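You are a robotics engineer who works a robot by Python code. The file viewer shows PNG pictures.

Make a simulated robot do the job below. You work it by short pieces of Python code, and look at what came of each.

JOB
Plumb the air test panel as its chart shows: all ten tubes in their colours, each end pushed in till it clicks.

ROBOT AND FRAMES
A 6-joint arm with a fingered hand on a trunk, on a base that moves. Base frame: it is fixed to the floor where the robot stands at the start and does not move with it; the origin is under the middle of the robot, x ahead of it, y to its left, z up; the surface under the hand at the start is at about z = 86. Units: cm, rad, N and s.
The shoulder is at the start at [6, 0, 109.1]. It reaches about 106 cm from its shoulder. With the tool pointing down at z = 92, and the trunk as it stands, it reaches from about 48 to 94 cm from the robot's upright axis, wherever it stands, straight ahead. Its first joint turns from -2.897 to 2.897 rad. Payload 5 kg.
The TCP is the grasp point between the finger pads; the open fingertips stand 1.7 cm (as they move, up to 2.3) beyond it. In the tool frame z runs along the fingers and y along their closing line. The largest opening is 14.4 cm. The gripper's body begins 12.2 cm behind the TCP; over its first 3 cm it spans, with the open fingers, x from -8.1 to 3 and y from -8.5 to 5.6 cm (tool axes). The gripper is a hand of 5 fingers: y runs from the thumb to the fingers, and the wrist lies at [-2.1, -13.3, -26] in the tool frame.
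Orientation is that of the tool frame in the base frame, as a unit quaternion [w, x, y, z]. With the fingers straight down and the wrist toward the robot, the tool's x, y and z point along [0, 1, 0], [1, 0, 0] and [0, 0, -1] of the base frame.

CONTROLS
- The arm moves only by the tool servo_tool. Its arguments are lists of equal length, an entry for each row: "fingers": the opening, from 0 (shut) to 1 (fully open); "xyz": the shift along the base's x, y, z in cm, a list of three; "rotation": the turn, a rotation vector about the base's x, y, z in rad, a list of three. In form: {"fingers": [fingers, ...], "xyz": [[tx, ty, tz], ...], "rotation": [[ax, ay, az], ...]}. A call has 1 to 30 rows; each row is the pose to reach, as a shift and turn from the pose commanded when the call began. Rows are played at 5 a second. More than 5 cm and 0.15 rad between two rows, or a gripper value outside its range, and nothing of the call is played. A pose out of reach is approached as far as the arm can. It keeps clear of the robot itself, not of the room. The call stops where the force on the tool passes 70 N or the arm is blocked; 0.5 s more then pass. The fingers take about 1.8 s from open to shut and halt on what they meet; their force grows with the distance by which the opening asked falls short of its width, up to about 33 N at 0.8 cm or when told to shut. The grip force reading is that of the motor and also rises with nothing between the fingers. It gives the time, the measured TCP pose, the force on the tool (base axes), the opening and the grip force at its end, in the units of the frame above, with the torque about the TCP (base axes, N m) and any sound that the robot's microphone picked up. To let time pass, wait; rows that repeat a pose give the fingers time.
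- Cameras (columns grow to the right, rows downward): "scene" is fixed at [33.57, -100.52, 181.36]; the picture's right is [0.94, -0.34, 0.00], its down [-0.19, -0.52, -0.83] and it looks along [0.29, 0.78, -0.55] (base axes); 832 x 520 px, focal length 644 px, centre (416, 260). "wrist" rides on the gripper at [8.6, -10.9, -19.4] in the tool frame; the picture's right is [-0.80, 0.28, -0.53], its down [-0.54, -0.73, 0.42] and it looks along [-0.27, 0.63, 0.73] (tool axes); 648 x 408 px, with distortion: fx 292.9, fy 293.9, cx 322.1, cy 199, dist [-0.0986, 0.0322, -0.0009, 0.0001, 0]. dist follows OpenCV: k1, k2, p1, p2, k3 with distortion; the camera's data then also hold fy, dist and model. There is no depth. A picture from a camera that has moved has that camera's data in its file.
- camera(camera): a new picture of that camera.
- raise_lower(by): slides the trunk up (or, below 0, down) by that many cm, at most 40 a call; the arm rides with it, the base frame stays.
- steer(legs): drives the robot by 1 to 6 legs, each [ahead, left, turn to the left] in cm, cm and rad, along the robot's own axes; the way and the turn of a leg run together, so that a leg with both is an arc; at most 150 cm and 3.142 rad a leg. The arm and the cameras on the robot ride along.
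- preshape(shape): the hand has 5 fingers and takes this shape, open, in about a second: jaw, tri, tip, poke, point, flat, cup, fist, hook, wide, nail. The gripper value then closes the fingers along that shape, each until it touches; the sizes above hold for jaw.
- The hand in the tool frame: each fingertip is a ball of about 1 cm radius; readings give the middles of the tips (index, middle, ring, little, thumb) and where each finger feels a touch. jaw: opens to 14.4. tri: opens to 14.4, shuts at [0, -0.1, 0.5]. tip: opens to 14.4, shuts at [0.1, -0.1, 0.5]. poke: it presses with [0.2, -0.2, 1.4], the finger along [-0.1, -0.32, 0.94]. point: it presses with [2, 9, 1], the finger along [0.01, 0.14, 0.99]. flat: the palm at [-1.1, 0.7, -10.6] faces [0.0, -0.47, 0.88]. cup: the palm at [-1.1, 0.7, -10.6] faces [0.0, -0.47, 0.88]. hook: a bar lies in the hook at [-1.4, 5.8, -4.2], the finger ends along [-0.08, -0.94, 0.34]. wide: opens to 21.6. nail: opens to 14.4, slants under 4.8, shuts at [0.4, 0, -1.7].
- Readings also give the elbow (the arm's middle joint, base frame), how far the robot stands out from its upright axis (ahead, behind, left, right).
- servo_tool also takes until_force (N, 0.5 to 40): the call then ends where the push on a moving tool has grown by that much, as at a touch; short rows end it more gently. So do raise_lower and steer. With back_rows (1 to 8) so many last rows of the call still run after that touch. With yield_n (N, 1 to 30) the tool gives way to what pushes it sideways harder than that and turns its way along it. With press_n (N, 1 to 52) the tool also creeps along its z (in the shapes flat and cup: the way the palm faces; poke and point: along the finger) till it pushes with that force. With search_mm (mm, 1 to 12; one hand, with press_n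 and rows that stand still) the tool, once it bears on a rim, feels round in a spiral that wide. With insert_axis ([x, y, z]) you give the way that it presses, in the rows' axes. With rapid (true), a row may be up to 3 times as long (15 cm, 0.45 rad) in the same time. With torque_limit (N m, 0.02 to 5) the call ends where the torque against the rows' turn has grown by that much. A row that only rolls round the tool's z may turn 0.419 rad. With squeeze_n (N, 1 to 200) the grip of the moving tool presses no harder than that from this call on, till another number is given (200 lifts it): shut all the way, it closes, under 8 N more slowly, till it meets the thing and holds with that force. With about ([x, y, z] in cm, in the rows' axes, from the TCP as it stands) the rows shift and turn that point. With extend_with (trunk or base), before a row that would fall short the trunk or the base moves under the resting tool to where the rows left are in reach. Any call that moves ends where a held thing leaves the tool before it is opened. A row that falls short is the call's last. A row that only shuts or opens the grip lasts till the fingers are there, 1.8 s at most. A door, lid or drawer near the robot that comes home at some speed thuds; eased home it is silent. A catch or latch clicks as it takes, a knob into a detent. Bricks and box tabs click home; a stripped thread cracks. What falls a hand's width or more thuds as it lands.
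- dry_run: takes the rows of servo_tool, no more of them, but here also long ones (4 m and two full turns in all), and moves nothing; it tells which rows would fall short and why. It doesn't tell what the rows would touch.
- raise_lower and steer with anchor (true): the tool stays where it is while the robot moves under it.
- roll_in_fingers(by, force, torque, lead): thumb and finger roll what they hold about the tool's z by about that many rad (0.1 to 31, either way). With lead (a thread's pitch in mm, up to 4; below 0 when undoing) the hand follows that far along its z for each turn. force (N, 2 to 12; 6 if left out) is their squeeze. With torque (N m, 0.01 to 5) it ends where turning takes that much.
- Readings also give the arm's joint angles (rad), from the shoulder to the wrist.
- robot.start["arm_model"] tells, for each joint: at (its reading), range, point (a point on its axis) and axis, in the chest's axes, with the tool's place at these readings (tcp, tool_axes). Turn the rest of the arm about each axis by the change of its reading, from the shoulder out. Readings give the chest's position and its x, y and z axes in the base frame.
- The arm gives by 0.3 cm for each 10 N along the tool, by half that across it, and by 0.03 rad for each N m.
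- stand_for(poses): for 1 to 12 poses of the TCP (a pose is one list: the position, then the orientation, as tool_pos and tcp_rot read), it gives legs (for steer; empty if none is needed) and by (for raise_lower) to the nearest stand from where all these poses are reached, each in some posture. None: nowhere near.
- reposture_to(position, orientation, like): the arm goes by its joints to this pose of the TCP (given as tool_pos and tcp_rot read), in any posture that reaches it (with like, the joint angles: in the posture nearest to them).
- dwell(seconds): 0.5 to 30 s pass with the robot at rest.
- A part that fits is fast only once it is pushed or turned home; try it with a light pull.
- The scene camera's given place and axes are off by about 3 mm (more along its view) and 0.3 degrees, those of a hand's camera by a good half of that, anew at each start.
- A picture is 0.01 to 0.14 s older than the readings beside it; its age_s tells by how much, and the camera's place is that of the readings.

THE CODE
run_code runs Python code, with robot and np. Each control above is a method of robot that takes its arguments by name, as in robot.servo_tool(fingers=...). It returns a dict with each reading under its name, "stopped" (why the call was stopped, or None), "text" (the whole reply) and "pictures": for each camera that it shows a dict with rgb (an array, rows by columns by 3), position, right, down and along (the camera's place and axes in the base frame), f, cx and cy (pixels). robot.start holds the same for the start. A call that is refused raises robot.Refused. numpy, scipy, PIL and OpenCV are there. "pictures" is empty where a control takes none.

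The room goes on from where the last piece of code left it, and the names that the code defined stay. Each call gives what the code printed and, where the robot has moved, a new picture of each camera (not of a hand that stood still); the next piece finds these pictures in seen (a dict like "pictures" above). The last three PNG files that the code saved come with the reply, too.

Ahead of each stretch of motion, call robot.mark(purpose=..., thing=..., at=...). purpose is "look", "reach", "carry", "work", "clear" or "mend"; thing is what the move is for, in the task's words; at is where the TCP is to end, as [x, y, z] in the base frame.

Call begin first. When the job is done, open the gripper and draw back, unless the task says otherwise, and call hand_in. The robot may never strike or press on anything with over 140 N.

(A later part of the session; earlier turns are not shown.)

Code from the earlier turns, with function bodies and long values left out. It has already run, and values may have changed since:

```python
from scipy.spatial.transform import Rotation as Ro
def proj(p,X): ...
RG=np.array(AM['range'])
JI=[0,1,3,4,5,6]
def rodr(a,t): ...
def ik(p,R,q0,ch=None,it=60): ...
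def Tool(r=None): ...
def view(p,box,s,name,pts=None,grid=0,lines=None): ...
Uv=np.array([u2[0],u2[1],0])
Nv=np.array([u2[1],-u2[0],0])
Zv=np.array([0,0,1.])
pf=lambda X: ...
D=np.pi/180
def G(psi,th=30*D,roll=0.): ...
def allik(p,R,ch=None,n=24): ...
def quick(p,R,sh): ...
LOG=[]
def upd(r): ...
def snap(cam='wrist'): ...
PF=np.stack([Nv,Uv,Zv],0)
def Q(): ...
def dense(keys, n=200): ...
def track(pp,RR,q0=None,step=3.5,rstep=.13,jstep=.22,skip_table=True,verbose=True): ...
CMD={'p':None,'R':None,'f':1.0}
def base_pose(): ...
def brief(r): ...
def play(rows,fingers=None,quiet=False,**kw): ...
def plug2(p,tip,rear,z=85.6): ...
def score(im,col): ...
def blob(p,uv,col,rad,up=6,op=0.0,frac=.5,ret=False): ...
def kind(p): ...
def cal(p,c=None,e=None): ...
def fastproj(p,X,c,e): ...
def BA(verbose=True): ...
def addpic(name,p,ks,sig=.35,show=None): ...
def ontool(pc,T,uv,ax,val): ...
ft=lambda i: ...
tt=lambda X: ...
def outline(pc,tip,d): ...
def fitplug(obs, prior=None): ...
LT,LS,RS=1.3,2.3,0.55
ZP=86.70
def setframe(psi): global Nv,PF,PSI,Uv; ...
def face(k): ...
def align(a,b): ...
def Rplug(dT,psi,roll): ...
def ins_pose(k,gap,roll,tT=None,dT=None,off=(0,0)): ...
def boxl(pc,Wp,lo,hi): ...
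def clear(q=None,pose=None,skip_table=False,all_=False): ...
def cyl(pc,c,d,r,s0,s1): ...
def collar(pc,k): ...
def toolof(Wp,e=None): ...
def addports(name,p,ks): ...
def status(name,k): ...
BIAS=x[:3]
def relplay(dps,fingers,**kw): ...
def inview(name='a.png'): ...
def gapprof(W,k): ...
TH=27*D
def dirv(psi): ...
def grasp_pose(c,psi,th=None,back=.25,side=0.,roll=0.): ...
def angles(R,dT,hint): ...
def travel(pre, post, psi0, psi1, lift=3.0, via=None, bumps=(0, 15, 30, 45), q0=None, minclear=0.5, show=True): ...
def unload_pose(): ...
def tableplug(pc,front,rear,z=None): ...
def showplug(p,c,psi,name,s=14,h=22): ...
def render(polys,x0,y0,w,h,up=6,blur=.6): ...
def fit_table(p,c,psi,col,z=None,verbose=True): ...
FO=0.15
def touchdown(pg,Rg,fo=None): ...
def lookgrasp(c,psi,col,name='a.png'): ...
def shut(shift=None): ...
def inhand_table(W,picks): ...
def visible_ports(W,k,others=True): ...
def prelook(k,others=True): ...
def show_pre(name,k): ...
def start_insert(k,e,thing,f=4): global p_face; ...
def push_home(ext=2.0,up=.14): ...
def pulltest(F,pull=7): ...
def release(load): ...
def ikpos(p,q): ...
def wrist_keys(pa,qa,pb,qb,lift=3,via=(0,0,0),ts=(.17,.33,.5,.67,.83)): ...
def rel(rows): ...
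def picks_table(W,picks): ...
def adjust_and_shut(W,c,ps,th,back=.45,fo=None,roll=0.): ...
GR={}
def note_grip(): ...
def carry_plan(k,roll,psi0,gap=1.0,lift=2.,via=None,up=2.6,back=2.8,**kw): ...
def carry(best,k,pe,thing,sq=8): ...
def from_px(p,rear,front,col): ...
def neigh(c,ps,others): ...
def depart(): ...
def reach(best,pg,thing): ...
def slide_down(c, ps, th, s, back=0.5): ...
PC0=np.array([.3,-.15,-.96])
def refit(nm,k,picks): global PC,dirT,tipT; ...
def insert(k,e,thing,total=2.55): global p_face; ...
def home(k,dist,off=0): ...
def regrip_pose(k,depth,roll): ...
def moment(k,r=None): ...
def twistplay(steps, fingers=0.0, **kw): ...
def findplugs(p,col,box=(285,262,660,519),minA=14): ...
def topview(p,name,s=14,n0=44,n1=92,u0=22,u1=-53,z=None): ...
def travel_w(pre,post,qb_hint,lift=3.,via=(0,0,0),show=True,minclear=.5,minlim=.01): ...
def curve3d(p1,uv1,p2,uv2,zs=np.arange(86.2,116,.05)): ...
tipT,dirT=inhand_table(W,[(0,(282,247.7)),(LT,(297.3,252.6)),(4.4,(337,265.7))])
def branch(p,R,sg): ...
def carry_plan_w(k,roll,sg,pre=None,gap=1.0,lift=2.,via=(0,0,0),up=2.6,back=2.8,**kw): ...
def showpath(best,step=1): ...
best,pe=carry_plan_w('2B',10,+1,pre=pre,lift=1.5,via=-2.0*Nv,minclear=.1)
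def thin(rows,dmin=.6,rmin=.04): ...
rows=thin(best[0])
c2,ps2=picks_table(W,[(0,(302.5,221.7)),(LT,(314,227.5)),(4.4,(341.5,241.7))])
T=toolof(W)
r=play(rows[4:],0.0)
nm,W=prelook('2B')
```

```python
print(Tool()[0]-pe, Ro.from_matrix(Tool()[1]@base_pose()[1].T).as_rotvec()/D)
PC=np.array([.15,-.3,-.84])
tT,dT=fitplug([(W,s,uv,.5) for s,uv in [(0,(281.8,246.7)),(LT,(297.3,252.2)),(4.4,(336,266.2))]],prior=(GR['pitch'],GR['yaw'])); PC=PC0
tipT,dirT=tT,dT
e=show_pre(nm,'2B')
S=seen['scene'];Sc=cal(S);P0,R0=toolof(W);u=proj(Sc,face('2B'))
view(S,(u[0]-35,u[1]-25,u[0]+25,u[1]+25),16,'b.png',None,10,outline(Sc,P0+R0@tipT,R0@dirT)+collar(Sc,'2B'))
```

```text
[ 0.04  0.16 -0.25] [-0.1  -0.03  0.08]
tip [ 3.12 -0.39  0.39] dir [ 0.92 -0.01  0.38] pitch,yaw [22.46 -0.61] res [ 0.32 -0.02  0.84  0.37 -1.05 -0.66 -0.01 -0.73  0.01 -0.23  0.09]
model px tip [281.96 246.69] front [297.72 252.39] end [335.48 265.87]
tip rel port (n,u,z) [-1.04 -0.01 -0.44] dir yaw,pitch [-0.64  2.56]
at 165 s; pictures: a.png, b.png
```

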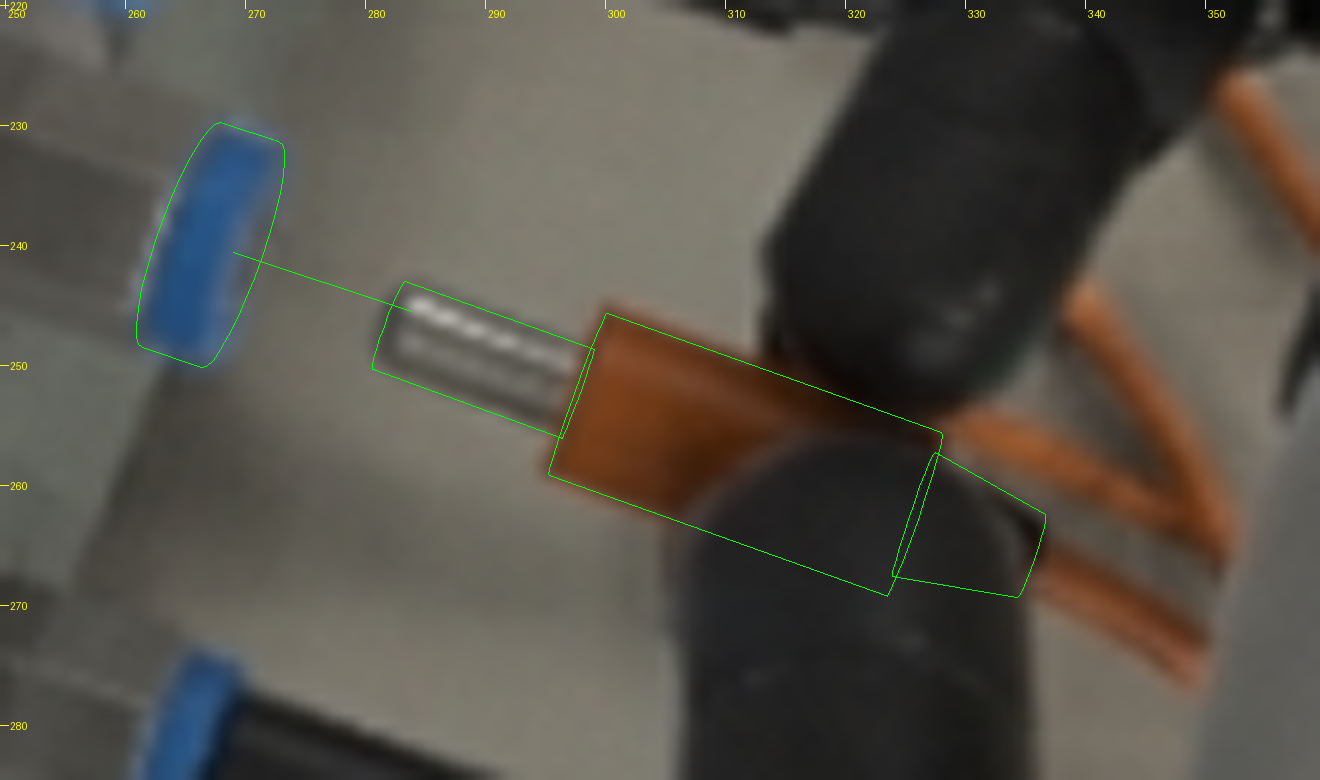

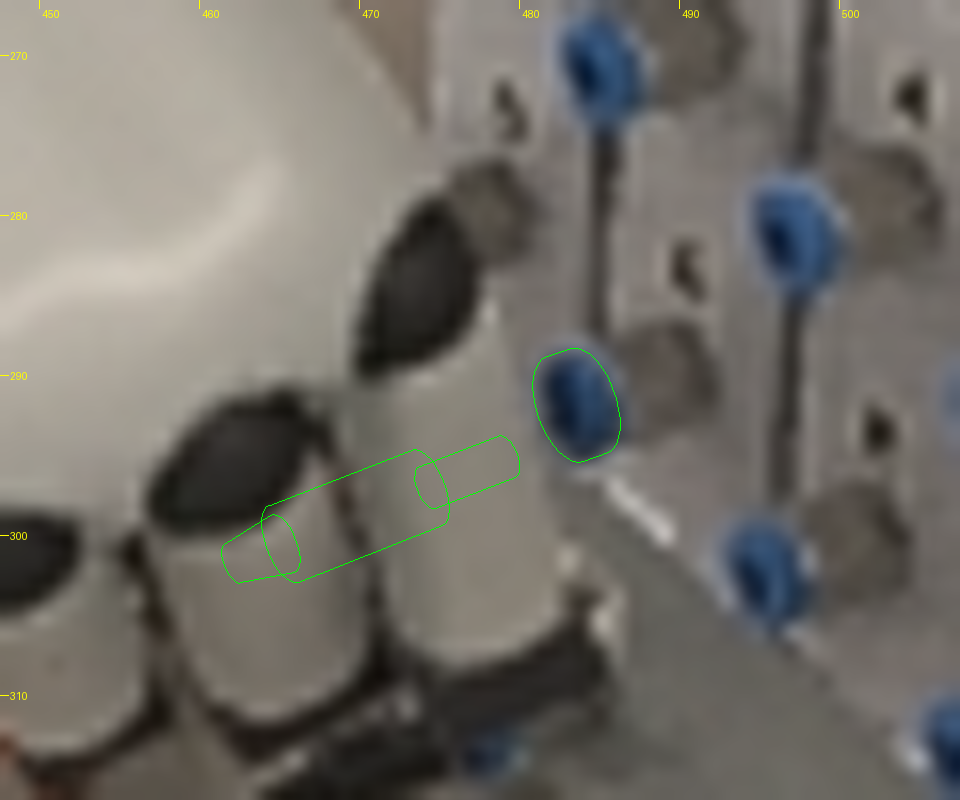

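```python
pc,Rcmd=base_pose(); p_face=pc-e@PF+.02*Uv; off=Tool()[0]-pc
robot.mark(purpose='work',thing='orange tube end into valve 2 B',at=(p_face+1.6*Nv).tolist())
r=play([(p_face+s*Nv,Rcmd) for s in (-.6,-.3,-.1,.1,.3,.5,.65,.8,.95)],0.0,until_force=2.5)
dep=(Tool()[0]-off-p_face)@PF.T; F=PF@r['ft_force']; print('depth',dep,'F',F,r['fingertips'])
W=inview()
```

```text
t=167.2 pos=[83.35, 0.19, 97.35] F=[0.5, 1.6, -0.3] T=[0.01, -0.02, -0.02] w=0.06 g=6.3 q=[-0.328, 0.492, 0.0, 1.773, -1.077, 0.901, 2.281] stop=stopped in row 7: the force on the tool changed by as much as was asked; the commanded pose now lies on the row's line, as far along as the tool got | touch: [[0.01, 0.22, -0.64], -, -, -, [-0.11, -0.85, -0.67]] | joints allow a turn about the tool's z of: [2.443, -1.047] | stopped in row 7: the force on the tool changed by as much as was asked; the commanded pose now lies on the row's line, as far along as the tool got
depth [ 0.23 -0.09 -0.2 ] F [ 0.76  1.5  -0.3 ] [[0.45, 0.89, -1.53], [-1.26, -0.25, -8.11], [-3.58, -0.72, -9.08], [-5.21, -0.74, -9.86], [0.29, -1.63, -1.66]]
at 167 s; pictures: scene, wrist, a.png
```

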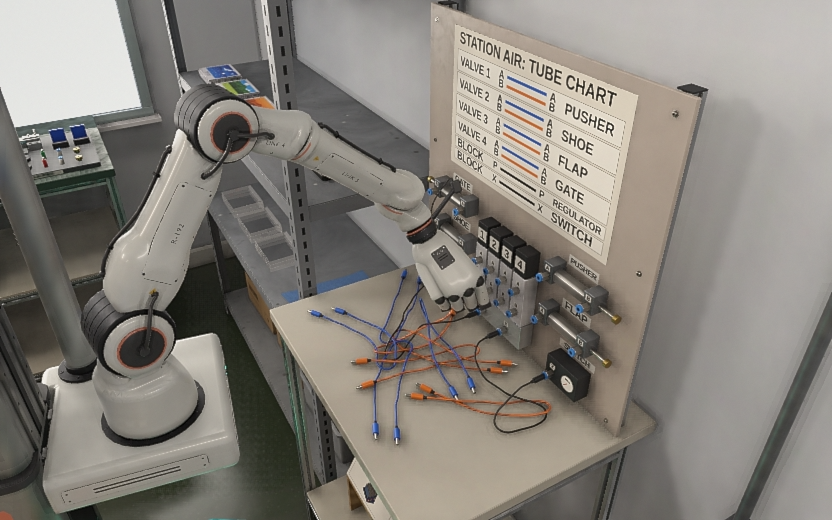

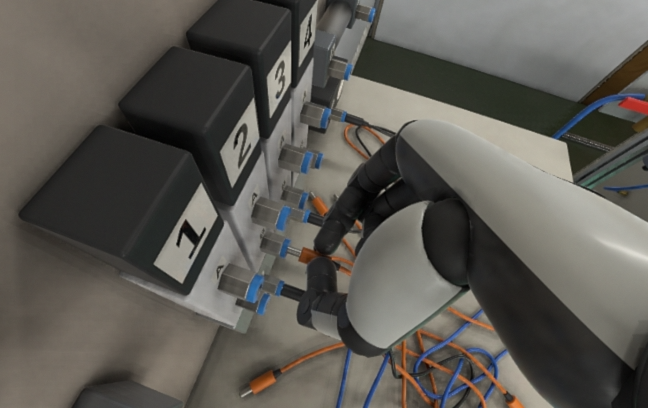

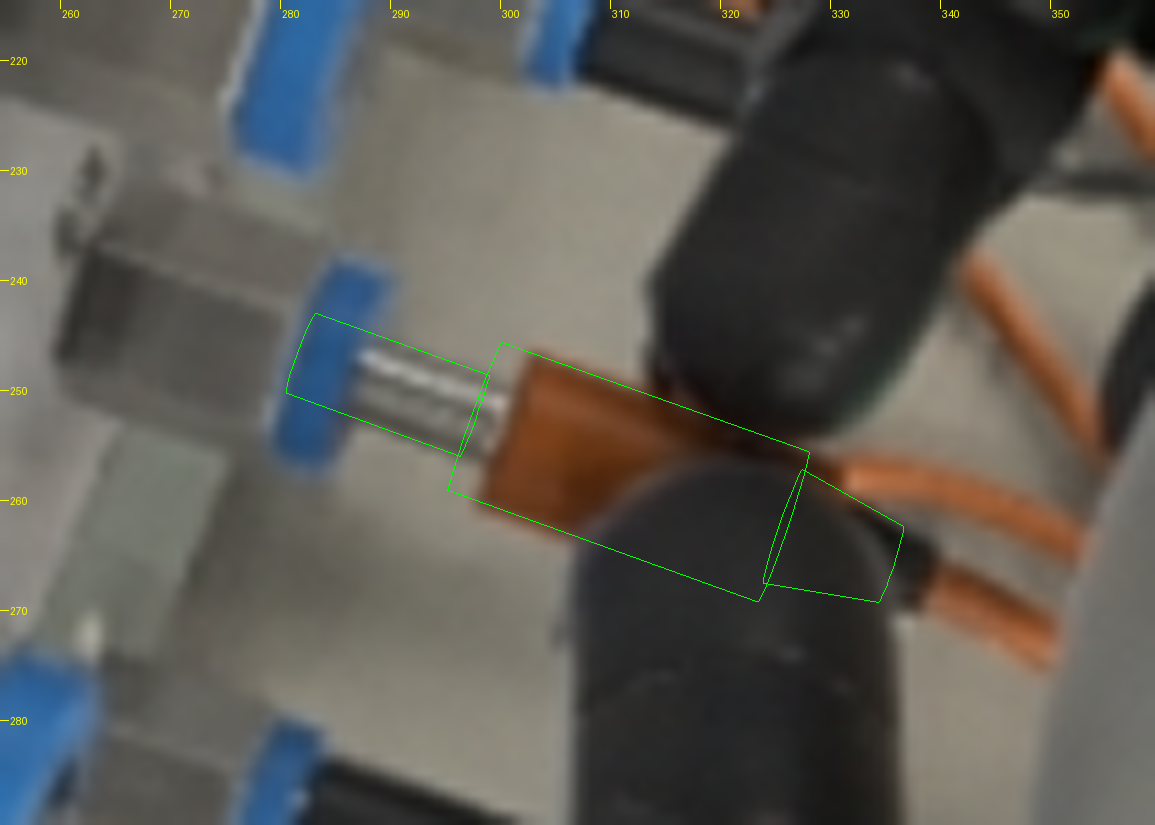

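```python
nm,W=prelook('2B')
PC=np.array([.02,-.3,-.68])
tipT,dirT=fitplug([(W,s,uv,.5) for s,uv in [(LT,(300.6,254.0)),(4.4,(339,268.2))]],prior=(GR['pitch'],GR['yaw'])); PC=PC0
e=show_pre(nm,'2B')
```

```text
2B [-1.03  0.29] area ratio 0.81
1A [-1.64  1.05] area ratio 0.87
1B [-1.24  1.  ] area ratio 0.87
2A [-1.3   0.62] area ratio 0.84
pose err [-0.03 -0.05 -0.01]
model px tip [281.94 246.75] front [297.7  252.44] end [335.47 265.93]
tip rel port (n,u,z) [ 0.37 -0.03 -0.08] dir yaw,pitch [-0.62  2.67]
tip [ 2.77 -0.29  0.49] dir [0.92 0.01 0.4 ] pitch,yaw [23.29  0.5 ] res [ 1.03  0.39 -1.01 -0.45  0.07 -0.26 -0.15 -0.15  0.33]
model px tip [285.58 248.4 ] front [301.12 254.2 ] end [338.5  267.98]
tip rel port (n,u,z) [ 0.1  -0.07 -0.33] dir yaw,pitch [-1.57  1.66]
at 167 s; pictures: a.png
```

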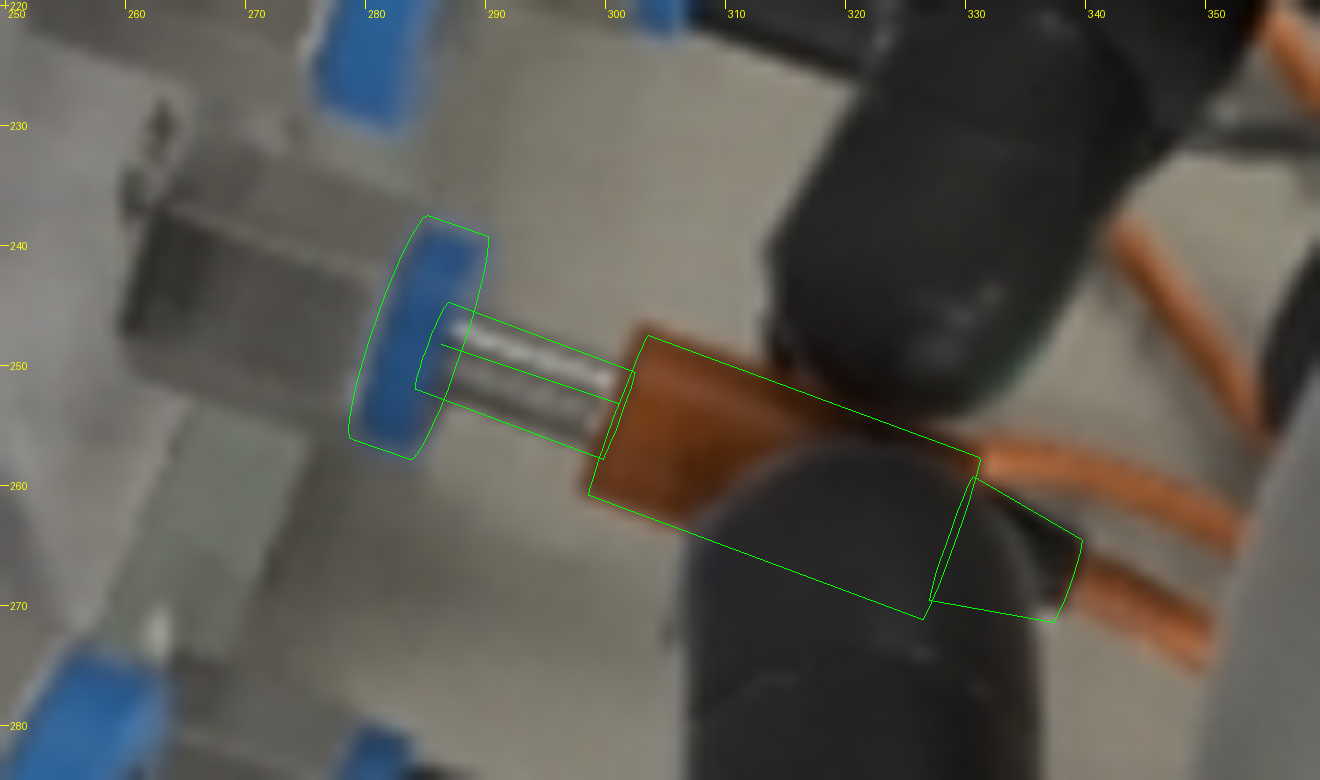

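```python
from scipy.ndimage import map_coordinates
def edgelen(p,a,b,show=False):
    a=np.array(a,float);b=np.array(b,float);t=(b-a)/np.linalg.norm(b-a);nn=np.array([-t[1],t[0]])
    im=p['rgb'].astype(float);sc=(im[...,0]-im[...,2])
    def edge(c,offs,sg):
        s=np.arange(-3.5,3.51,.1);pr=np.mean([map_coordinates(sc,[(c[1]+s*t[1]+o*nn[1]),(c[0]+s*t[0]+o*nn[0])],order=3) for o in offs],0)
        lo,hi=pr[:6].mean(),pr[-6:].mean();f=(pr-lo)/(hi-lo);return s[-1]-np.trapezoid(f,s) if hasattr(np,'trapezoid') else s[-1]-np.trapz(f,s),lo,hi
    e1=edge(a,(-5,-4,-3,-2,-1,0,1,2,3,4,5),1);e2=edge(b,(-1,0,1),1)
    A=a+e1[0]*t;B=b+e2[0]*t;print(np.round(e1,2),np.round(e2,2),'len %.2f'%np.linalg.norm(B-A));return A,B
Ws=[p for k,p in LOG if k=='wrist']
for p_,a,b in [(Ws[-7],(297.3,252.6),(337,265.7)),(Ws[-6],(297.3,252.6),(337,265.7)),(Ws[-5],(297,253),(337,265.2)),(Ws[-4],(297,253),(337,265.2)),(Ws[-3],(297.3,252.2),(336,266.2)),(Ws[-2],(300.6,254),(339,268.2)),(Ws[-1],(300.6,254),(339,268.2))]:
    print(toolof(p_)[0].round(2),end=' ');edgelen(p_,a,b)
```

```text
[80.1  15.99 85.75] [-2.57 10.94 60.27] [ 0.42  5.52 37.11] len 44.80
[80.15 15.84 85.68] [-4.12 12.98 55.96] [ 0.35  5.62 37.94] len 46.27
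[78.61 12.37 90.  ] [  0.37  15.44 119.03] [ 0.61  4.27 51.17] len 42.06
[78.6  12.37 90.  ] [  0.27  15.92 121.1 ] [ 0.55  4.09 50.57] len 42.09
[82.19  0.02 97.07] [ 0.02 12.41 89.13] [ 0.15  6.54 64.97] len 41.29
[83.58  0.34 97.41] [-0.29 12.84 86.33] [-0.11  6.24 82.89] len 41.13
[83.58  0.34 97.41] [-0.26 12.58 81.72] [-0.1   4.21 79.58] len 41.10
at 167 s; pictures: none, as the robot has not moved
```

```python
sh=.28*Zv+.07*Uv
r=relplay([-.25*Nv+.5*sh,-.3*Nv+sh]+[s*Nv+sh for s in (-.2,-.1,0,.1,.2,.3)],0.0,until_force=1.8);print(r['fingertips'])
nm,W=prelook('2B')
```

```text
t=168.8 pos=[83.21, 0.28, 97.72] F=[0.1, 0.9, 0.6] T=[-0.04, 0.02, 0.04] w=0.05 g=5.5 q=[-0.33, 0.482, 0.0, 1.778, -1.075, 0.906, 2.276] stop=stopped in row 6: the force on the tool changed by as much as was asked; the commanded pose now lies on the row's line, as far along as the tool got | touch: [[0.08, 0.29, -0.76], -, -, -, [-0.2, -0.85, -0.65]] | joints allow a turn about the tool's z of: [2.443, -1.047] | stopped in row 6: the force on the tool changed by as much as was asked; the commanded pose now lies on the row's line, as far along as the tool got
[[0.45, 0.89, -1.53], [-1.33, -0.4, -8.05], [-3.51, -0.68, -9.06], [-5.24, -0.88, -9.81], [0.29, -1.63, -1.66]]
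2B [ 0.05 -0.01] area ratio 0.80
1A [-0.17  0.09] area ratio 0.84
1B [-0.02  0.46] area ratio 0.84
2A [ 0.08 -0.06] area ratio 0.83
pose err [ 0.   -0.01 -0.01]
model px tip [285.58 248.4 ] front [301.12 254.2 ] end [338.5  267.98]
tip rel port (n,u,z) [-0.16 -0.01  0.16] dir yaw,pitch [-1.6   1.71]
at 169 s; pictures: scene, wrist, a.png
```

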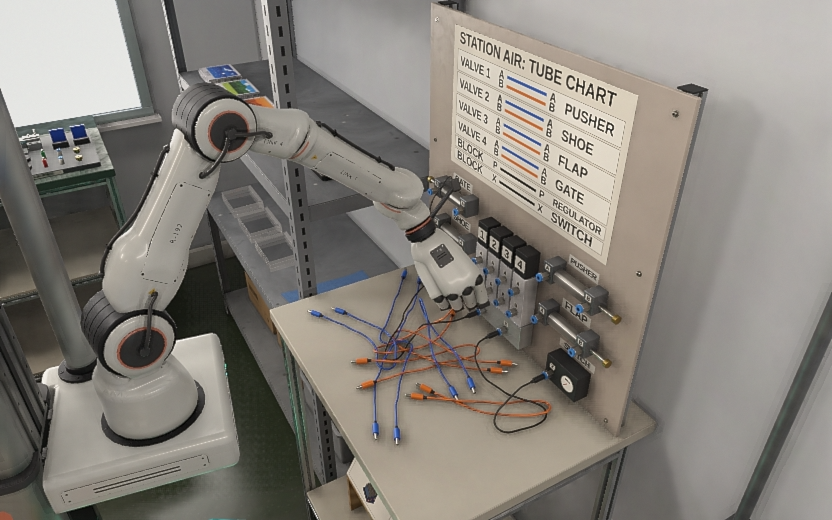

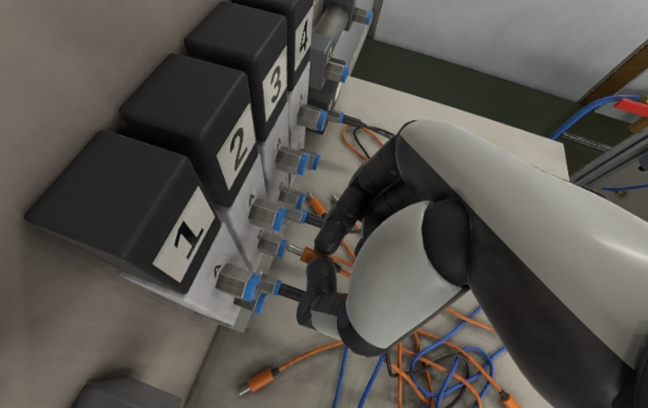

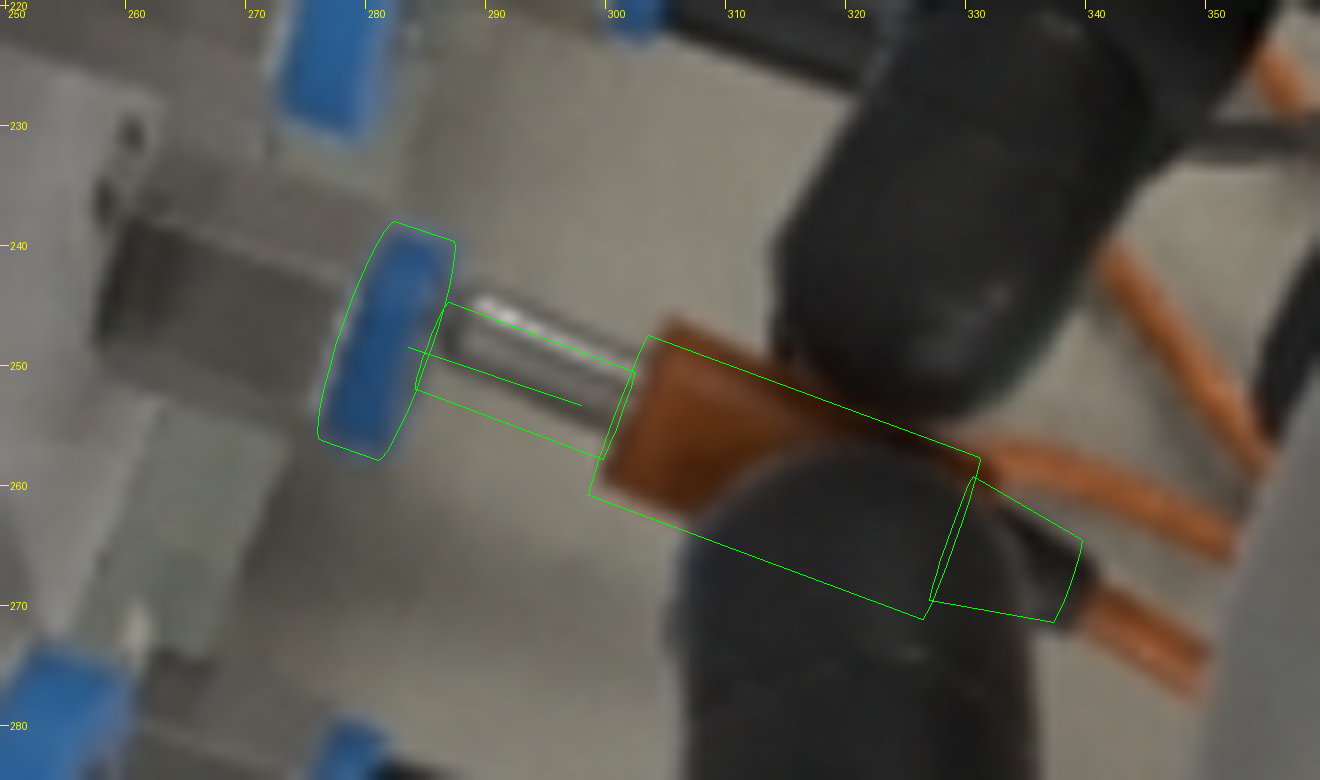

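```python
topview(W,'a.png',s=22,n0=54,n1=92,u0=18,u1=-36)
topview(seen['scene'],'b.png',s=14)
```

```text
at 169 s; pictures: a.png, b.png
```

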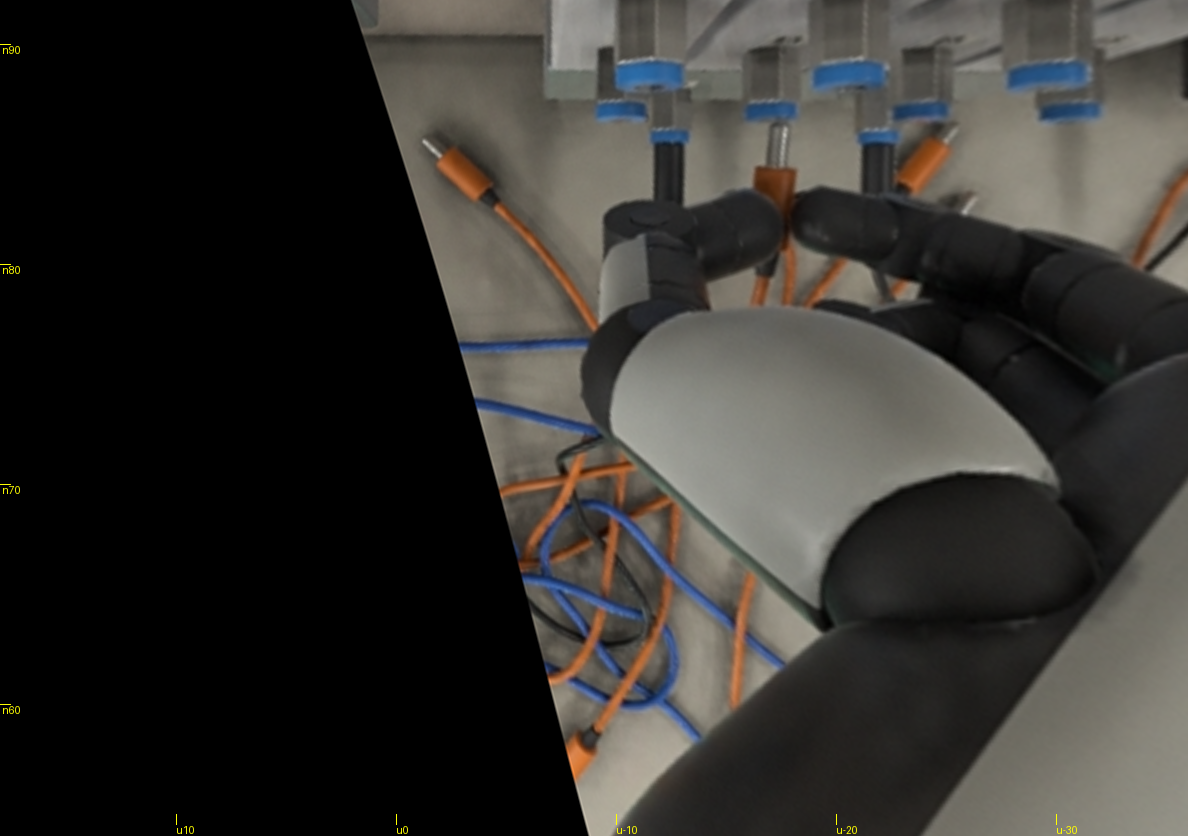

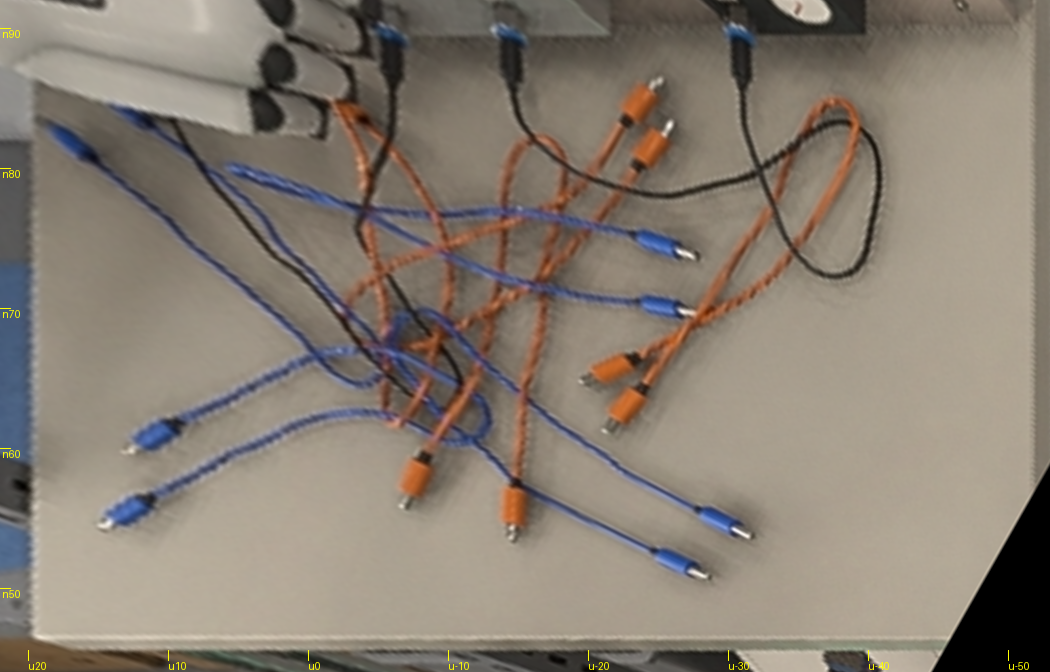

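```python
PCn=np.array([0.,-.3,-.66])
def place_pose(n,u,psi,h=0.):
    R=Rplug(dirT,psi,0); X=n*Nv+u*Uv+(ZP+h)*Zv; return X-R@PCn-BIAS,R
print(np.degrees(np.arctan2(dirT[2],dirT[0])))
for ps_ in (25,35,45,55):
    p_,R_=place_pose(69.5,10,ps_*D)
    print(ps_,[(q.round(2),clear(q,skip_table=True)) for q in allik(p_,R_)])
for roll in (20,30,40):
    pe,Re=ins_pose('shoeB',-1.6,roll*D)
    print(roll,[ (q.round(2),clear(q,skip_table=True)) for q in allik(pe-BIAS,Re)])
```

```text
23.293404541957507
25 [(array([-0.86,  0.66,  0.  ,  1.92,  2.32, -1.02,  0.12]), (-1.5, 'post:wrist')), (array([-0.86,  0.66,  0.  ,  1.92, -1.36,  1.02,  2.72]), (-1.5, 'post:wrist'))]
35 [(array([-0.84,  0.61,  0.  ,  2.01,  2.11, -0.88,  0.09]), (1.3, 'board:cam')), (array([-0.84,  0.61,  0.  ,  2.01, -1.5 ,  0.88,  2.76]), (1.3, 'board:cam'))]
45 [(array([-0.8 ,  0.57,  0.  ,  2.09,  1.86, -0.76,  0.08]), (1.7, 'table:thb2')), (array([-0.8 ,  0.57,  0.  ,  2.09, -1.67,  0.76,  2.83]), (1.7, 'table:thb2'))]
55 [(array([-0.74,  0.54,  0.  ,  2.16,  1.57, -0.64,  0.11]), (1.7, 'table:thb2')), (array([-0.74,  0.54,  0.  ,  2.16, -1.9 ,  0.64,  2.93]), (1.7, 'table:thb2'))]
20 [(array([-0.62,  0.61,  0.  ,  1.42, -0.85,  1.18,  2.16]), (1.9, 'gateB:thb3'))]
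30 [(array([-0.56,  0.56,  0.  ,  1.5 , -0.62,  1.01,  2.11]), (1.5, 'gateB:thb3'))]
40 [(array([-0.49,  0.52,  0.  ,  1.57, -0.36,  0.86,  2.  ]), (1.5, 'gateB:thb3'))]
at 169 s; pictures: none, as the robot has not moved
```

```python
ps1=45*D;pp_,Rp=place_pose(69.5,10.3,ps1);p,R=Tool()
keys=[(p,R),(p-2.5*Nv,R),(p-7*Nv+7*Uv-1.5*Zv,Rplug(dirT,22*D,8*D)),(pp_+1.5*Nv-6*Uv+7*Zv,Rplug(dirT,38*D,3*D)),(pp_-.6*Uv+2.6*Zv,Rp),(pp_+.9*Zv,Rp)]
rows,info=track(*dense(keys),step=2.8,rstep=.1);showpath((rows,info))
if info['ok'] and info['clear'][0]>.5 and info['lim']>.02:
    robot.mark(purpose='mend',thing='orange tube end: set it down for a deeper pinch',at=pp_.tolist())
    CMD['p']=None;r=play(rows,0.0);print(r['fingertips'])
    W=inview()
```

```text
{'ok': True, 'n': 14, 'lim': 0.21, 'minj6': 0.75, 'clear': (1.9, 'board:cam'), 'qend': array([-0.8 ,  0.55,  0.  ,  2.09, -1.64,  0.76,  2.8 ])}
[ 80.7 -13.5  98.7] psi 8 pitch 2 [-0.33  0.46  0.    1.82 -1.09  0.89  2.3 ] (4.0, '3B:idx')
[ 78.3 -12.9  98.6] psi 9 pitch 1 [-0.35  0.41  0.    1.9  -1.11  0.88  2.34] (6.5, '1B:thb')
[ 76.9 -10.8  98.2] psi 13 pitch 1 [-0.39  0.38  0.    1.96 -1.12  0.84  2.34] (7.2, 'P:idx')
[75.9 -8.5 97.7] psi 18 pitch 0 [-0.42  0.37  0.    1.99 -1.14  0.81  2.34] (7.4, 'P:idx')
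[74.9 -6.2 97.2] psi 22 pitch 0 [-0.46  0.35  0.    2.03 -1.18  0.78  2.36] (8.3, 'P:idx')
[73.9 -4.  96.6] psi 26 pitch 0 [-0.51  0.35  0.    2.07 -1.23  0.76  2.4 ] (9.5, 'P:idx2')
[73.  -1.6 96.1] psi 30 pitch 0 [-0.55  0.35  0.    2.09 -1.28  0.75  2.44] (10.3, '1A:kn1')
[72.2  0.7 95.4] psi 33 pitch 0 [-0.6   0.36  0.    2.11 -1.34  0.75  2.49] (10.1, 'reg:idx')
[71.4  3.  94.6] psi 36 pitch 0 [-0.65  0.37  0.    2.12 -1.39  0.75  2.54] (9.2, 'post:wrist')
[70.7  5.2 93.5] psi 40 pitch -0 [-0.7   0.4   0.    2.12 -1.45  0.75  2.59] (7.6, 'post:wrist')
[70.1  7.3 92.1] psi 43 pitch -0 [-0.74  0.43  0.    2.13 -1.53  0.75  2.66] (6.1, 'post:cam')
[69.6  9.1 90.4] psi 45 pitch -0 [-0.78  0.48  0.    2.12 -1.6   0.76  2.73] (3.6, 'board:cam')
[69.5  9.9 88.8] psi 45 pitch -0 [-0.8   0.53  0.    2.1  -1.63  0.76  2.77] (2.3, 'board:cam')
[69.5 10.2 88. ] psi 45 pitch -0 [-0.8   0.55  0.    2.09 -1.64  0.76  2.8 ] (1.9, 'board:cam')
t=172.3 pos=[66.96, 21.39, 87.06] F=[0.7, -0.8, 0.0] T=[0.02, 0.01, 0.05] w=0.07 g=5.9 q=[-0.799, 0.543, 0.0, 2.098, -1.632, 0.756, 2.791] stop=None | touch: [[0.02, 0.44, -0.85], -, -, -, [0.49, -0.86, -0.65]] | joints allow a turn about the tool's z of: [2.793, -0.524]
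[[0.57, 1.14, -1.32], [-1.19, -0.37, -7.79], [-3.67, -0.79, -8.82], [-5.17, -0.96, -9.56], [0.32, -1.48, -1.67]]
at 172 s; pictures: scene, wrist, a.png
```

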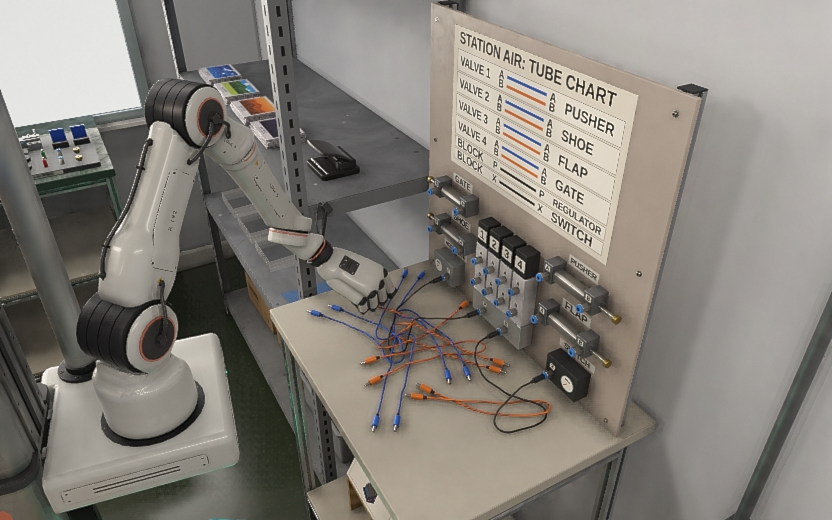

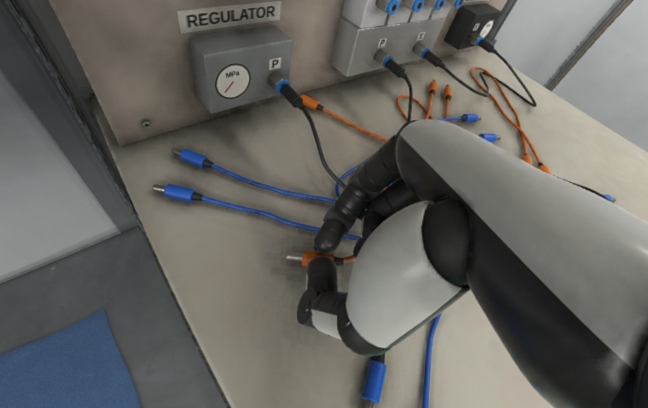

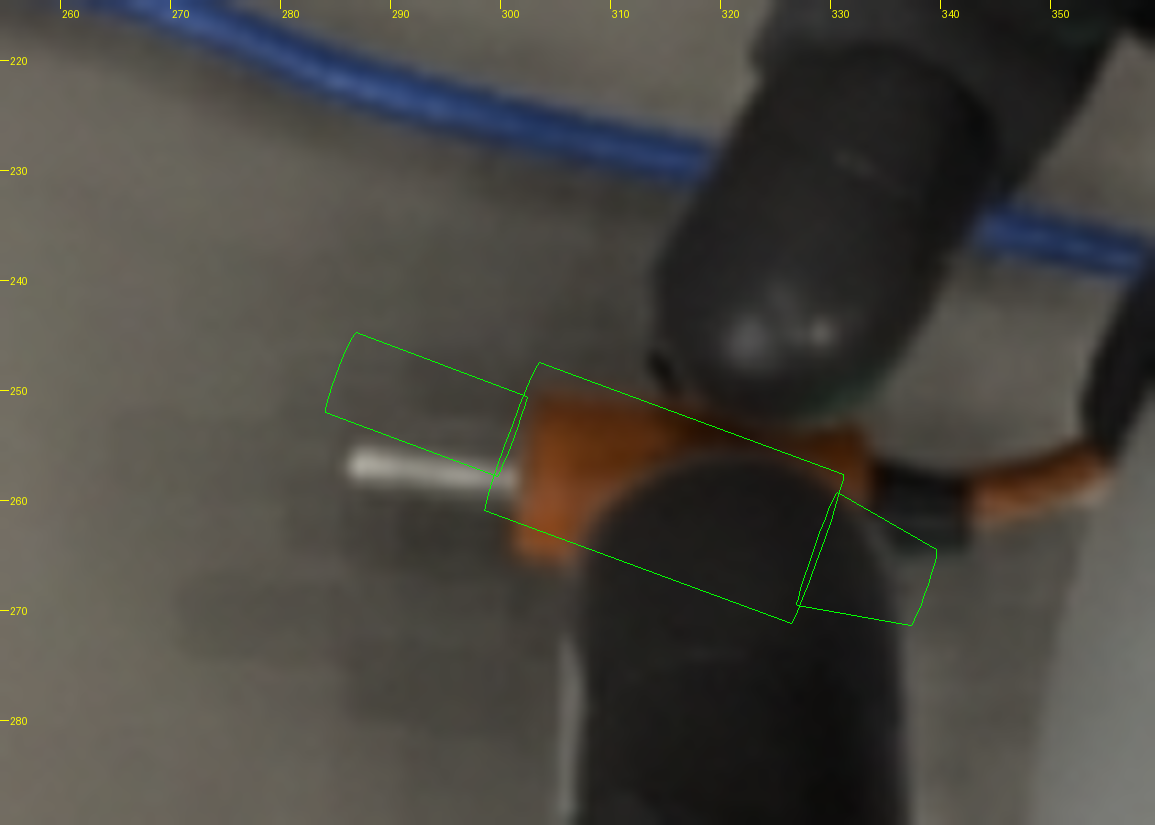

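```python
p,R=base_pose();Rn=G(ps1+6*D,TH)
def slerp(Ra,Rb,t): return Ro.from_rotvec(t*Ro.from_matrix(Rb@Ra.T).as_rotvec()).as_matrix()@Ra
z0=Tool()[0][2]
rows=[(p+[0,0,z-z0],slerp(R,Rn,t)) for z,t in((86.6,.4),(86.25,.8),(86.05,1),(85.95,1),(85.85,1),(85.7,1),(85.55,1),(85.4,1),(85.25,1))]
print(clear(ik(*rows[-1],Q())[0],skip_table=True,all_=True))
r=play(rows[:5],[0,0,0,.07,.13]);r=play(rows[5:],.13,until_force=2.5);print(r['fingertips'])
W,c1,ps1=lookgrasp(Tool()[0]+BIAS+Tool()[1]@PC0,60*D,'orange')
```

```text
[(0.7, 'table:thb2'), (3.5, 'board:cam'), (3.6, 'post:cam'), (9.4, 'reg:kn1')]
t=174.1 pos=[67.07, 21.57, 85.9] F=[0.1, 0.0, -0.6] T=[0.0, 0.02, 0.02] w=1.87 g=0.0 q=[-0.77, 0.552, 0.0, 2.159, -1.894, 0.689, 3.016] stop=None | joints allow a turn about the tool's z of: [4.712, 0.0]
t=175.1 pos=[67.12, 21.62, 85.62] F=[-0.3, -0.6, 0.2] T=[0.0, 0.01, -0.01] w=1.97 g=0.0 q=[-0.77, 0.559, 0.0, 2.157, -1.901, 0.691, 3.025] stop=None | out of reach, approached as far as the arm can: row 3 (row 3: joint 6 at its end (1 is at the shoulder); short by 0.4 cm and 0.017 rad) | joints allow a turn about the tool's z of: [4.538, 0.0]
[[0.41, 1.95, -1.58], [-1.2, -0.42, -6.67], [-3.44, -0.97, -7.81], [-5.1, -1.07, -8.8], [0.47, -2.02, -1.81]]
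plug [66.97 19.8  86.7 ] nuz [69.32  8.5  86.7 ] psi 94.2 corr 0.878
plug centre in tool [-0.92  0.96 -1.54] dir [ 0.65 -0.69  0.32]
at 175 s; pictures: scene, wrist, a.png
```

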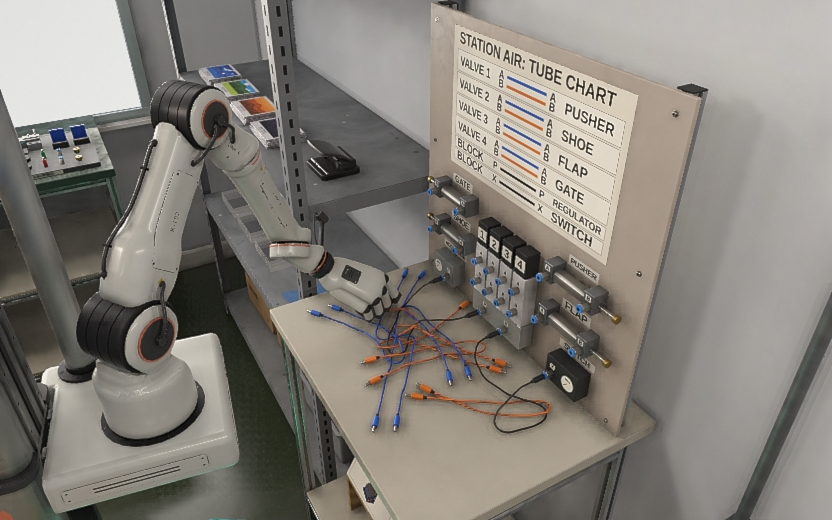

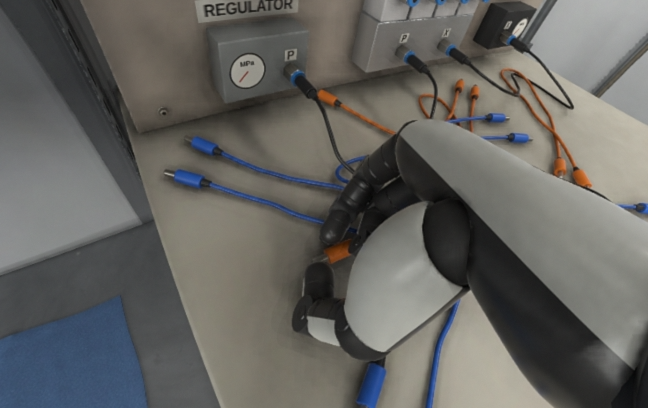

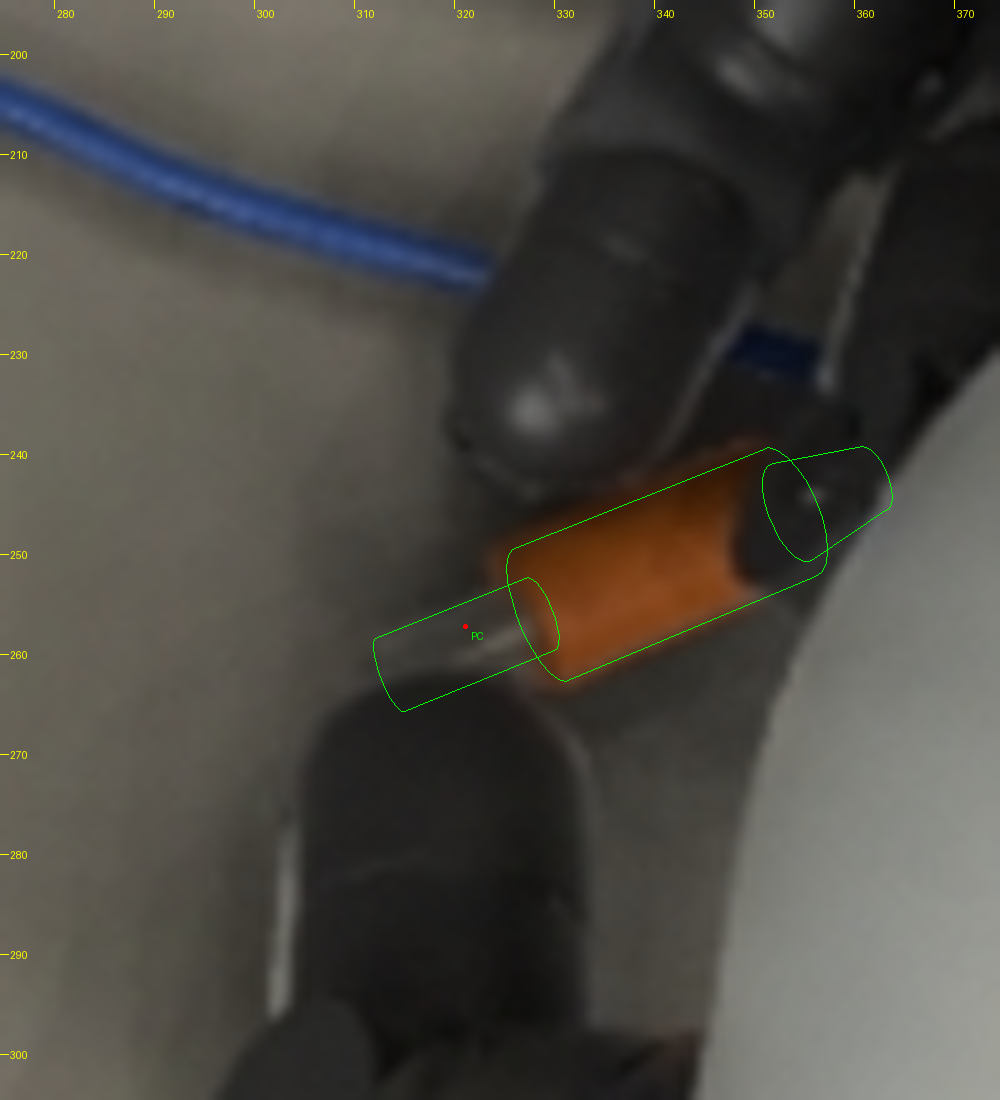

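```python
c1,ps1=picks_table(W,[(0,(312.5,262.3)),(LT,(326.5,256.7)),(3.6,(353,245.6))])
print(RG[JI])
for dps in (-25,-12,0):
    pg,Rg=grasp_pose(c1,ps1+dps*D,TH,back=.47)
    print(dps,[(q.round(2),clear(q,skip_table=True)) for q in allik(pg,Rg)])
topview(seen['scene'],'b.png',s=14)
pg,Rg=grasp_pose(c1,ps1,TH,back=.47);p,R=Tool()
pre=[(p,R),(p+[0,0,1.5],R),(p+[0,0,2.6],rodr(Zv,-1*D)@R)]
post=[(pg+[0,0,2.6],Rg),(pg+[0,0,1.0],Rg)]
best=travel_w(pre,post,branch(*post[0],-1),lift=1.,minlim=-.05)
if best: showpath(best)
```

```text
plug [66.99 19.9  86.7 ] psi 94.6 scale 1.02
[[-2.86  2.86]
 [-1.47  2.06]
 [ 0.03  2.57]
 [-2.86  2.86]
 [-2.86  2.86]
 [-3.    3.  ]]
-25 [(array([-0.59,  0.51,  0.  ,  2.29,  0.79, -0.55,  0.55]), (1.2, 'table:thb2')), (array([-0.59,  0.51,  0.  ,  2.29, -2.63,  0.55, -2.88]), (1.2, 'table:thb2'))]
-12 [(array([-0.48,  0.51,  0.  ,  2.28,  0.23, -0.5 ,  0.78]), (1.2, 'table:thb2'))]
0 [(array([-0.38,  0.53,  0.  ,  2.24, -0.3 , -0.49,  1.04]), (1.2, 'table:thb2')), (array([-0.38,  0.53,  0.  ,  2.24,  2.59,  0.49, -2.35]), (1.2, 'table:thb2'))]
{'ok': True, 'n': 16, 'lim': -0.02, 'minj6': 0.0, 'clear': (1.2, 'table:thb2'), 'qend': array([-0.38,  0.5 ,  0.  ,  2.24, -0.33, -0.47,  1.06])}
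[69.6 10.3 88.2] psi 50 pitch 3 [-0.77  0.52  0.    2.16 -1.85  0.69  2.96] (2.8, 'table:thb2')
[69.6 10.1 89.6] psi 52 pitch 0 [-0.74  0.47  0.    2.15 -1.69  0.61  2.78] (4.1, 'board:cam')
[69.6  9.9 89.8] psi 56 pitch -2 [-0.68  0.45  0.    2.13 -1.53  0.49  2.58] (4.8, 'table:lit')
[69.6  9.6 90.1] psi 60 pitch -3 [-0.62  0.43  0.    2.13 -1.38  0.37  2.38] (5.0, 'table:lit')
[69.6  9.3 90.2] psi 66 pitch -2 [-0.56  0.42  0.    2.13 -1.23  0.24  2.19] (4.8, 'table:lit')
[69.6  9.1 90.3] psi 71 pitch -0 [-0.51  0.42  0.    2.14 -1.07  0.12  1.99] (4.6, 'table:lit')
[69.5  8.9 90.2] psi 76 pitch 1 [-0.47  0.42  0.    2.15 -1.11  0.01  1.99] (4.3, 'table:lit')
[69.5  8.8 90.2] psi 76 pitch 2 [-0.46  0.42  0.    2.15 -1.33  0.    2.2 ] (4.3, 'table:lit')
[69.5  8.8 90.2] psi 77 pitch 2 [-0.46  0.42  0.    2.15 -1.03 -0.    1.9 ] (4.3, 'table:lit')
[69.5  8.8 90.2] psi 77 pitch 2 [-0.46  0.42  0.    2.15 -0.64 -0.01  1.51] (4.3, 'table:lit')
[69.5  8.8 90.2] psi 77 pitch 2 [-0.46  0.42  0.    2.15 -0.8  -0.02  1.67] (4.2, 'table:lit')
[69.4  8.6 90.1] psi 82 pitch 3 [-0.43  0.43  0.    2.17 -0.75 -0.12  1.58] (4.0, 'table:lit')
[69.3  8.4 89.8] psi 87 pitch 5 [-0.4   0.44  0.    2.2  -0.61 -0.25  1.39] (3.8, 'table:lit')
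[69.2  8.1 89.6] psi 92 pitch 4 [-0.38  0.45  0.    2.23 -0.46 -0.36  1.2 ] (4.0, 'table:lit')
[69.1  8.  88.8] psi 94 pitch 4 [-0.38  0.47  0.    2.25 -0.36 -0.44  1.08] (3.3, 'table:thb2')
[69.1  8.  87.7] psi 94 pitch 4 [-0.38  0.5   0.    2.24 -0.33 -0.47  1.06] (2.2, 'table:thb2')
at 175 s; pictures: b.png
```

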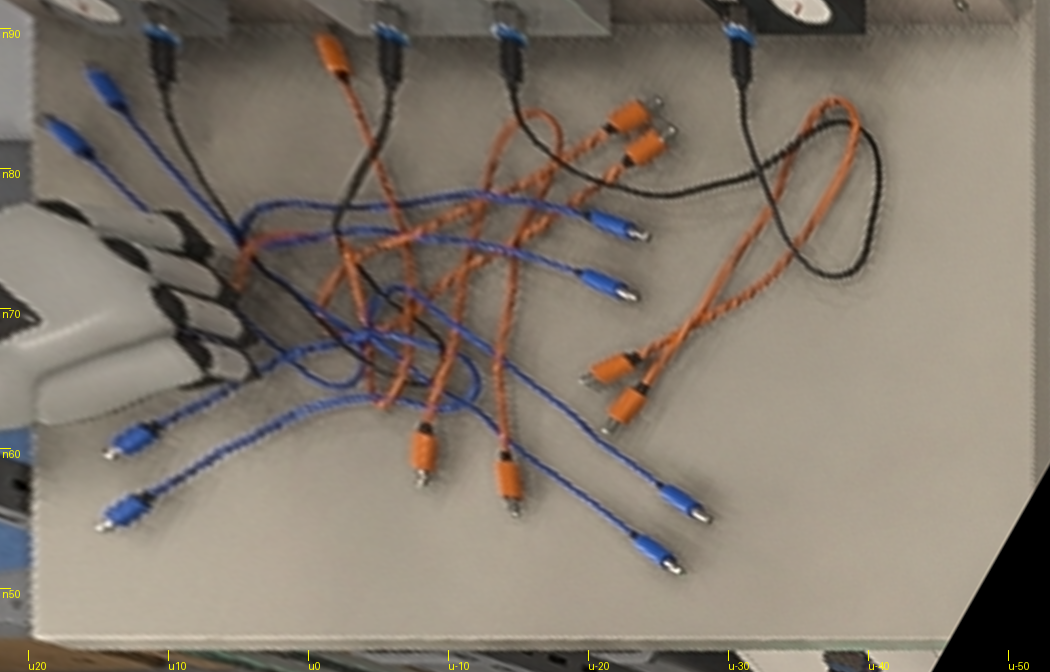

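```python
psh=ps1-8*D;pg,Rg=grasp_pose(c1,psh,TH,back=.47,side=-.2)
post=[(pg+[0,0,2.4],Rg),(pg+[0,0,1.1],Rg)]
best=travel_w(pre,post,branch(*post[0],-1),lift=.3,minlim=-.05)
rows=thin(best[0],.5,.035);print(len(rows))
robot.mark(purpose='mend',thing='orange tube end: pinch it anew',at=pg.tolist());CMD['p']=None
r=play(rows,[.13]*2+[FO]*(len(rows)-2))
W,c1,ps1=lookgrasp(c1,ps1,'orange')
```

```text
{'ok': False, 'n': 18, 'lim': -0.02, 'minj6': 0.0, 'clear': (1.2, 'table:thb2'), 'qend': array([-0.44,  0.48,  0.  ,  2.27,  0.04, -0.46,  0.86])}
Traceback (most recent call last):
  File "code111", line 4, in <module>
    rows=thin(best[0],.5,.035);print(len(rows))
              ~~~~^^^
TypeError: 'NoneType' object is not subscriptable
at 175 s; pictures: none, as the robot has not moved
```

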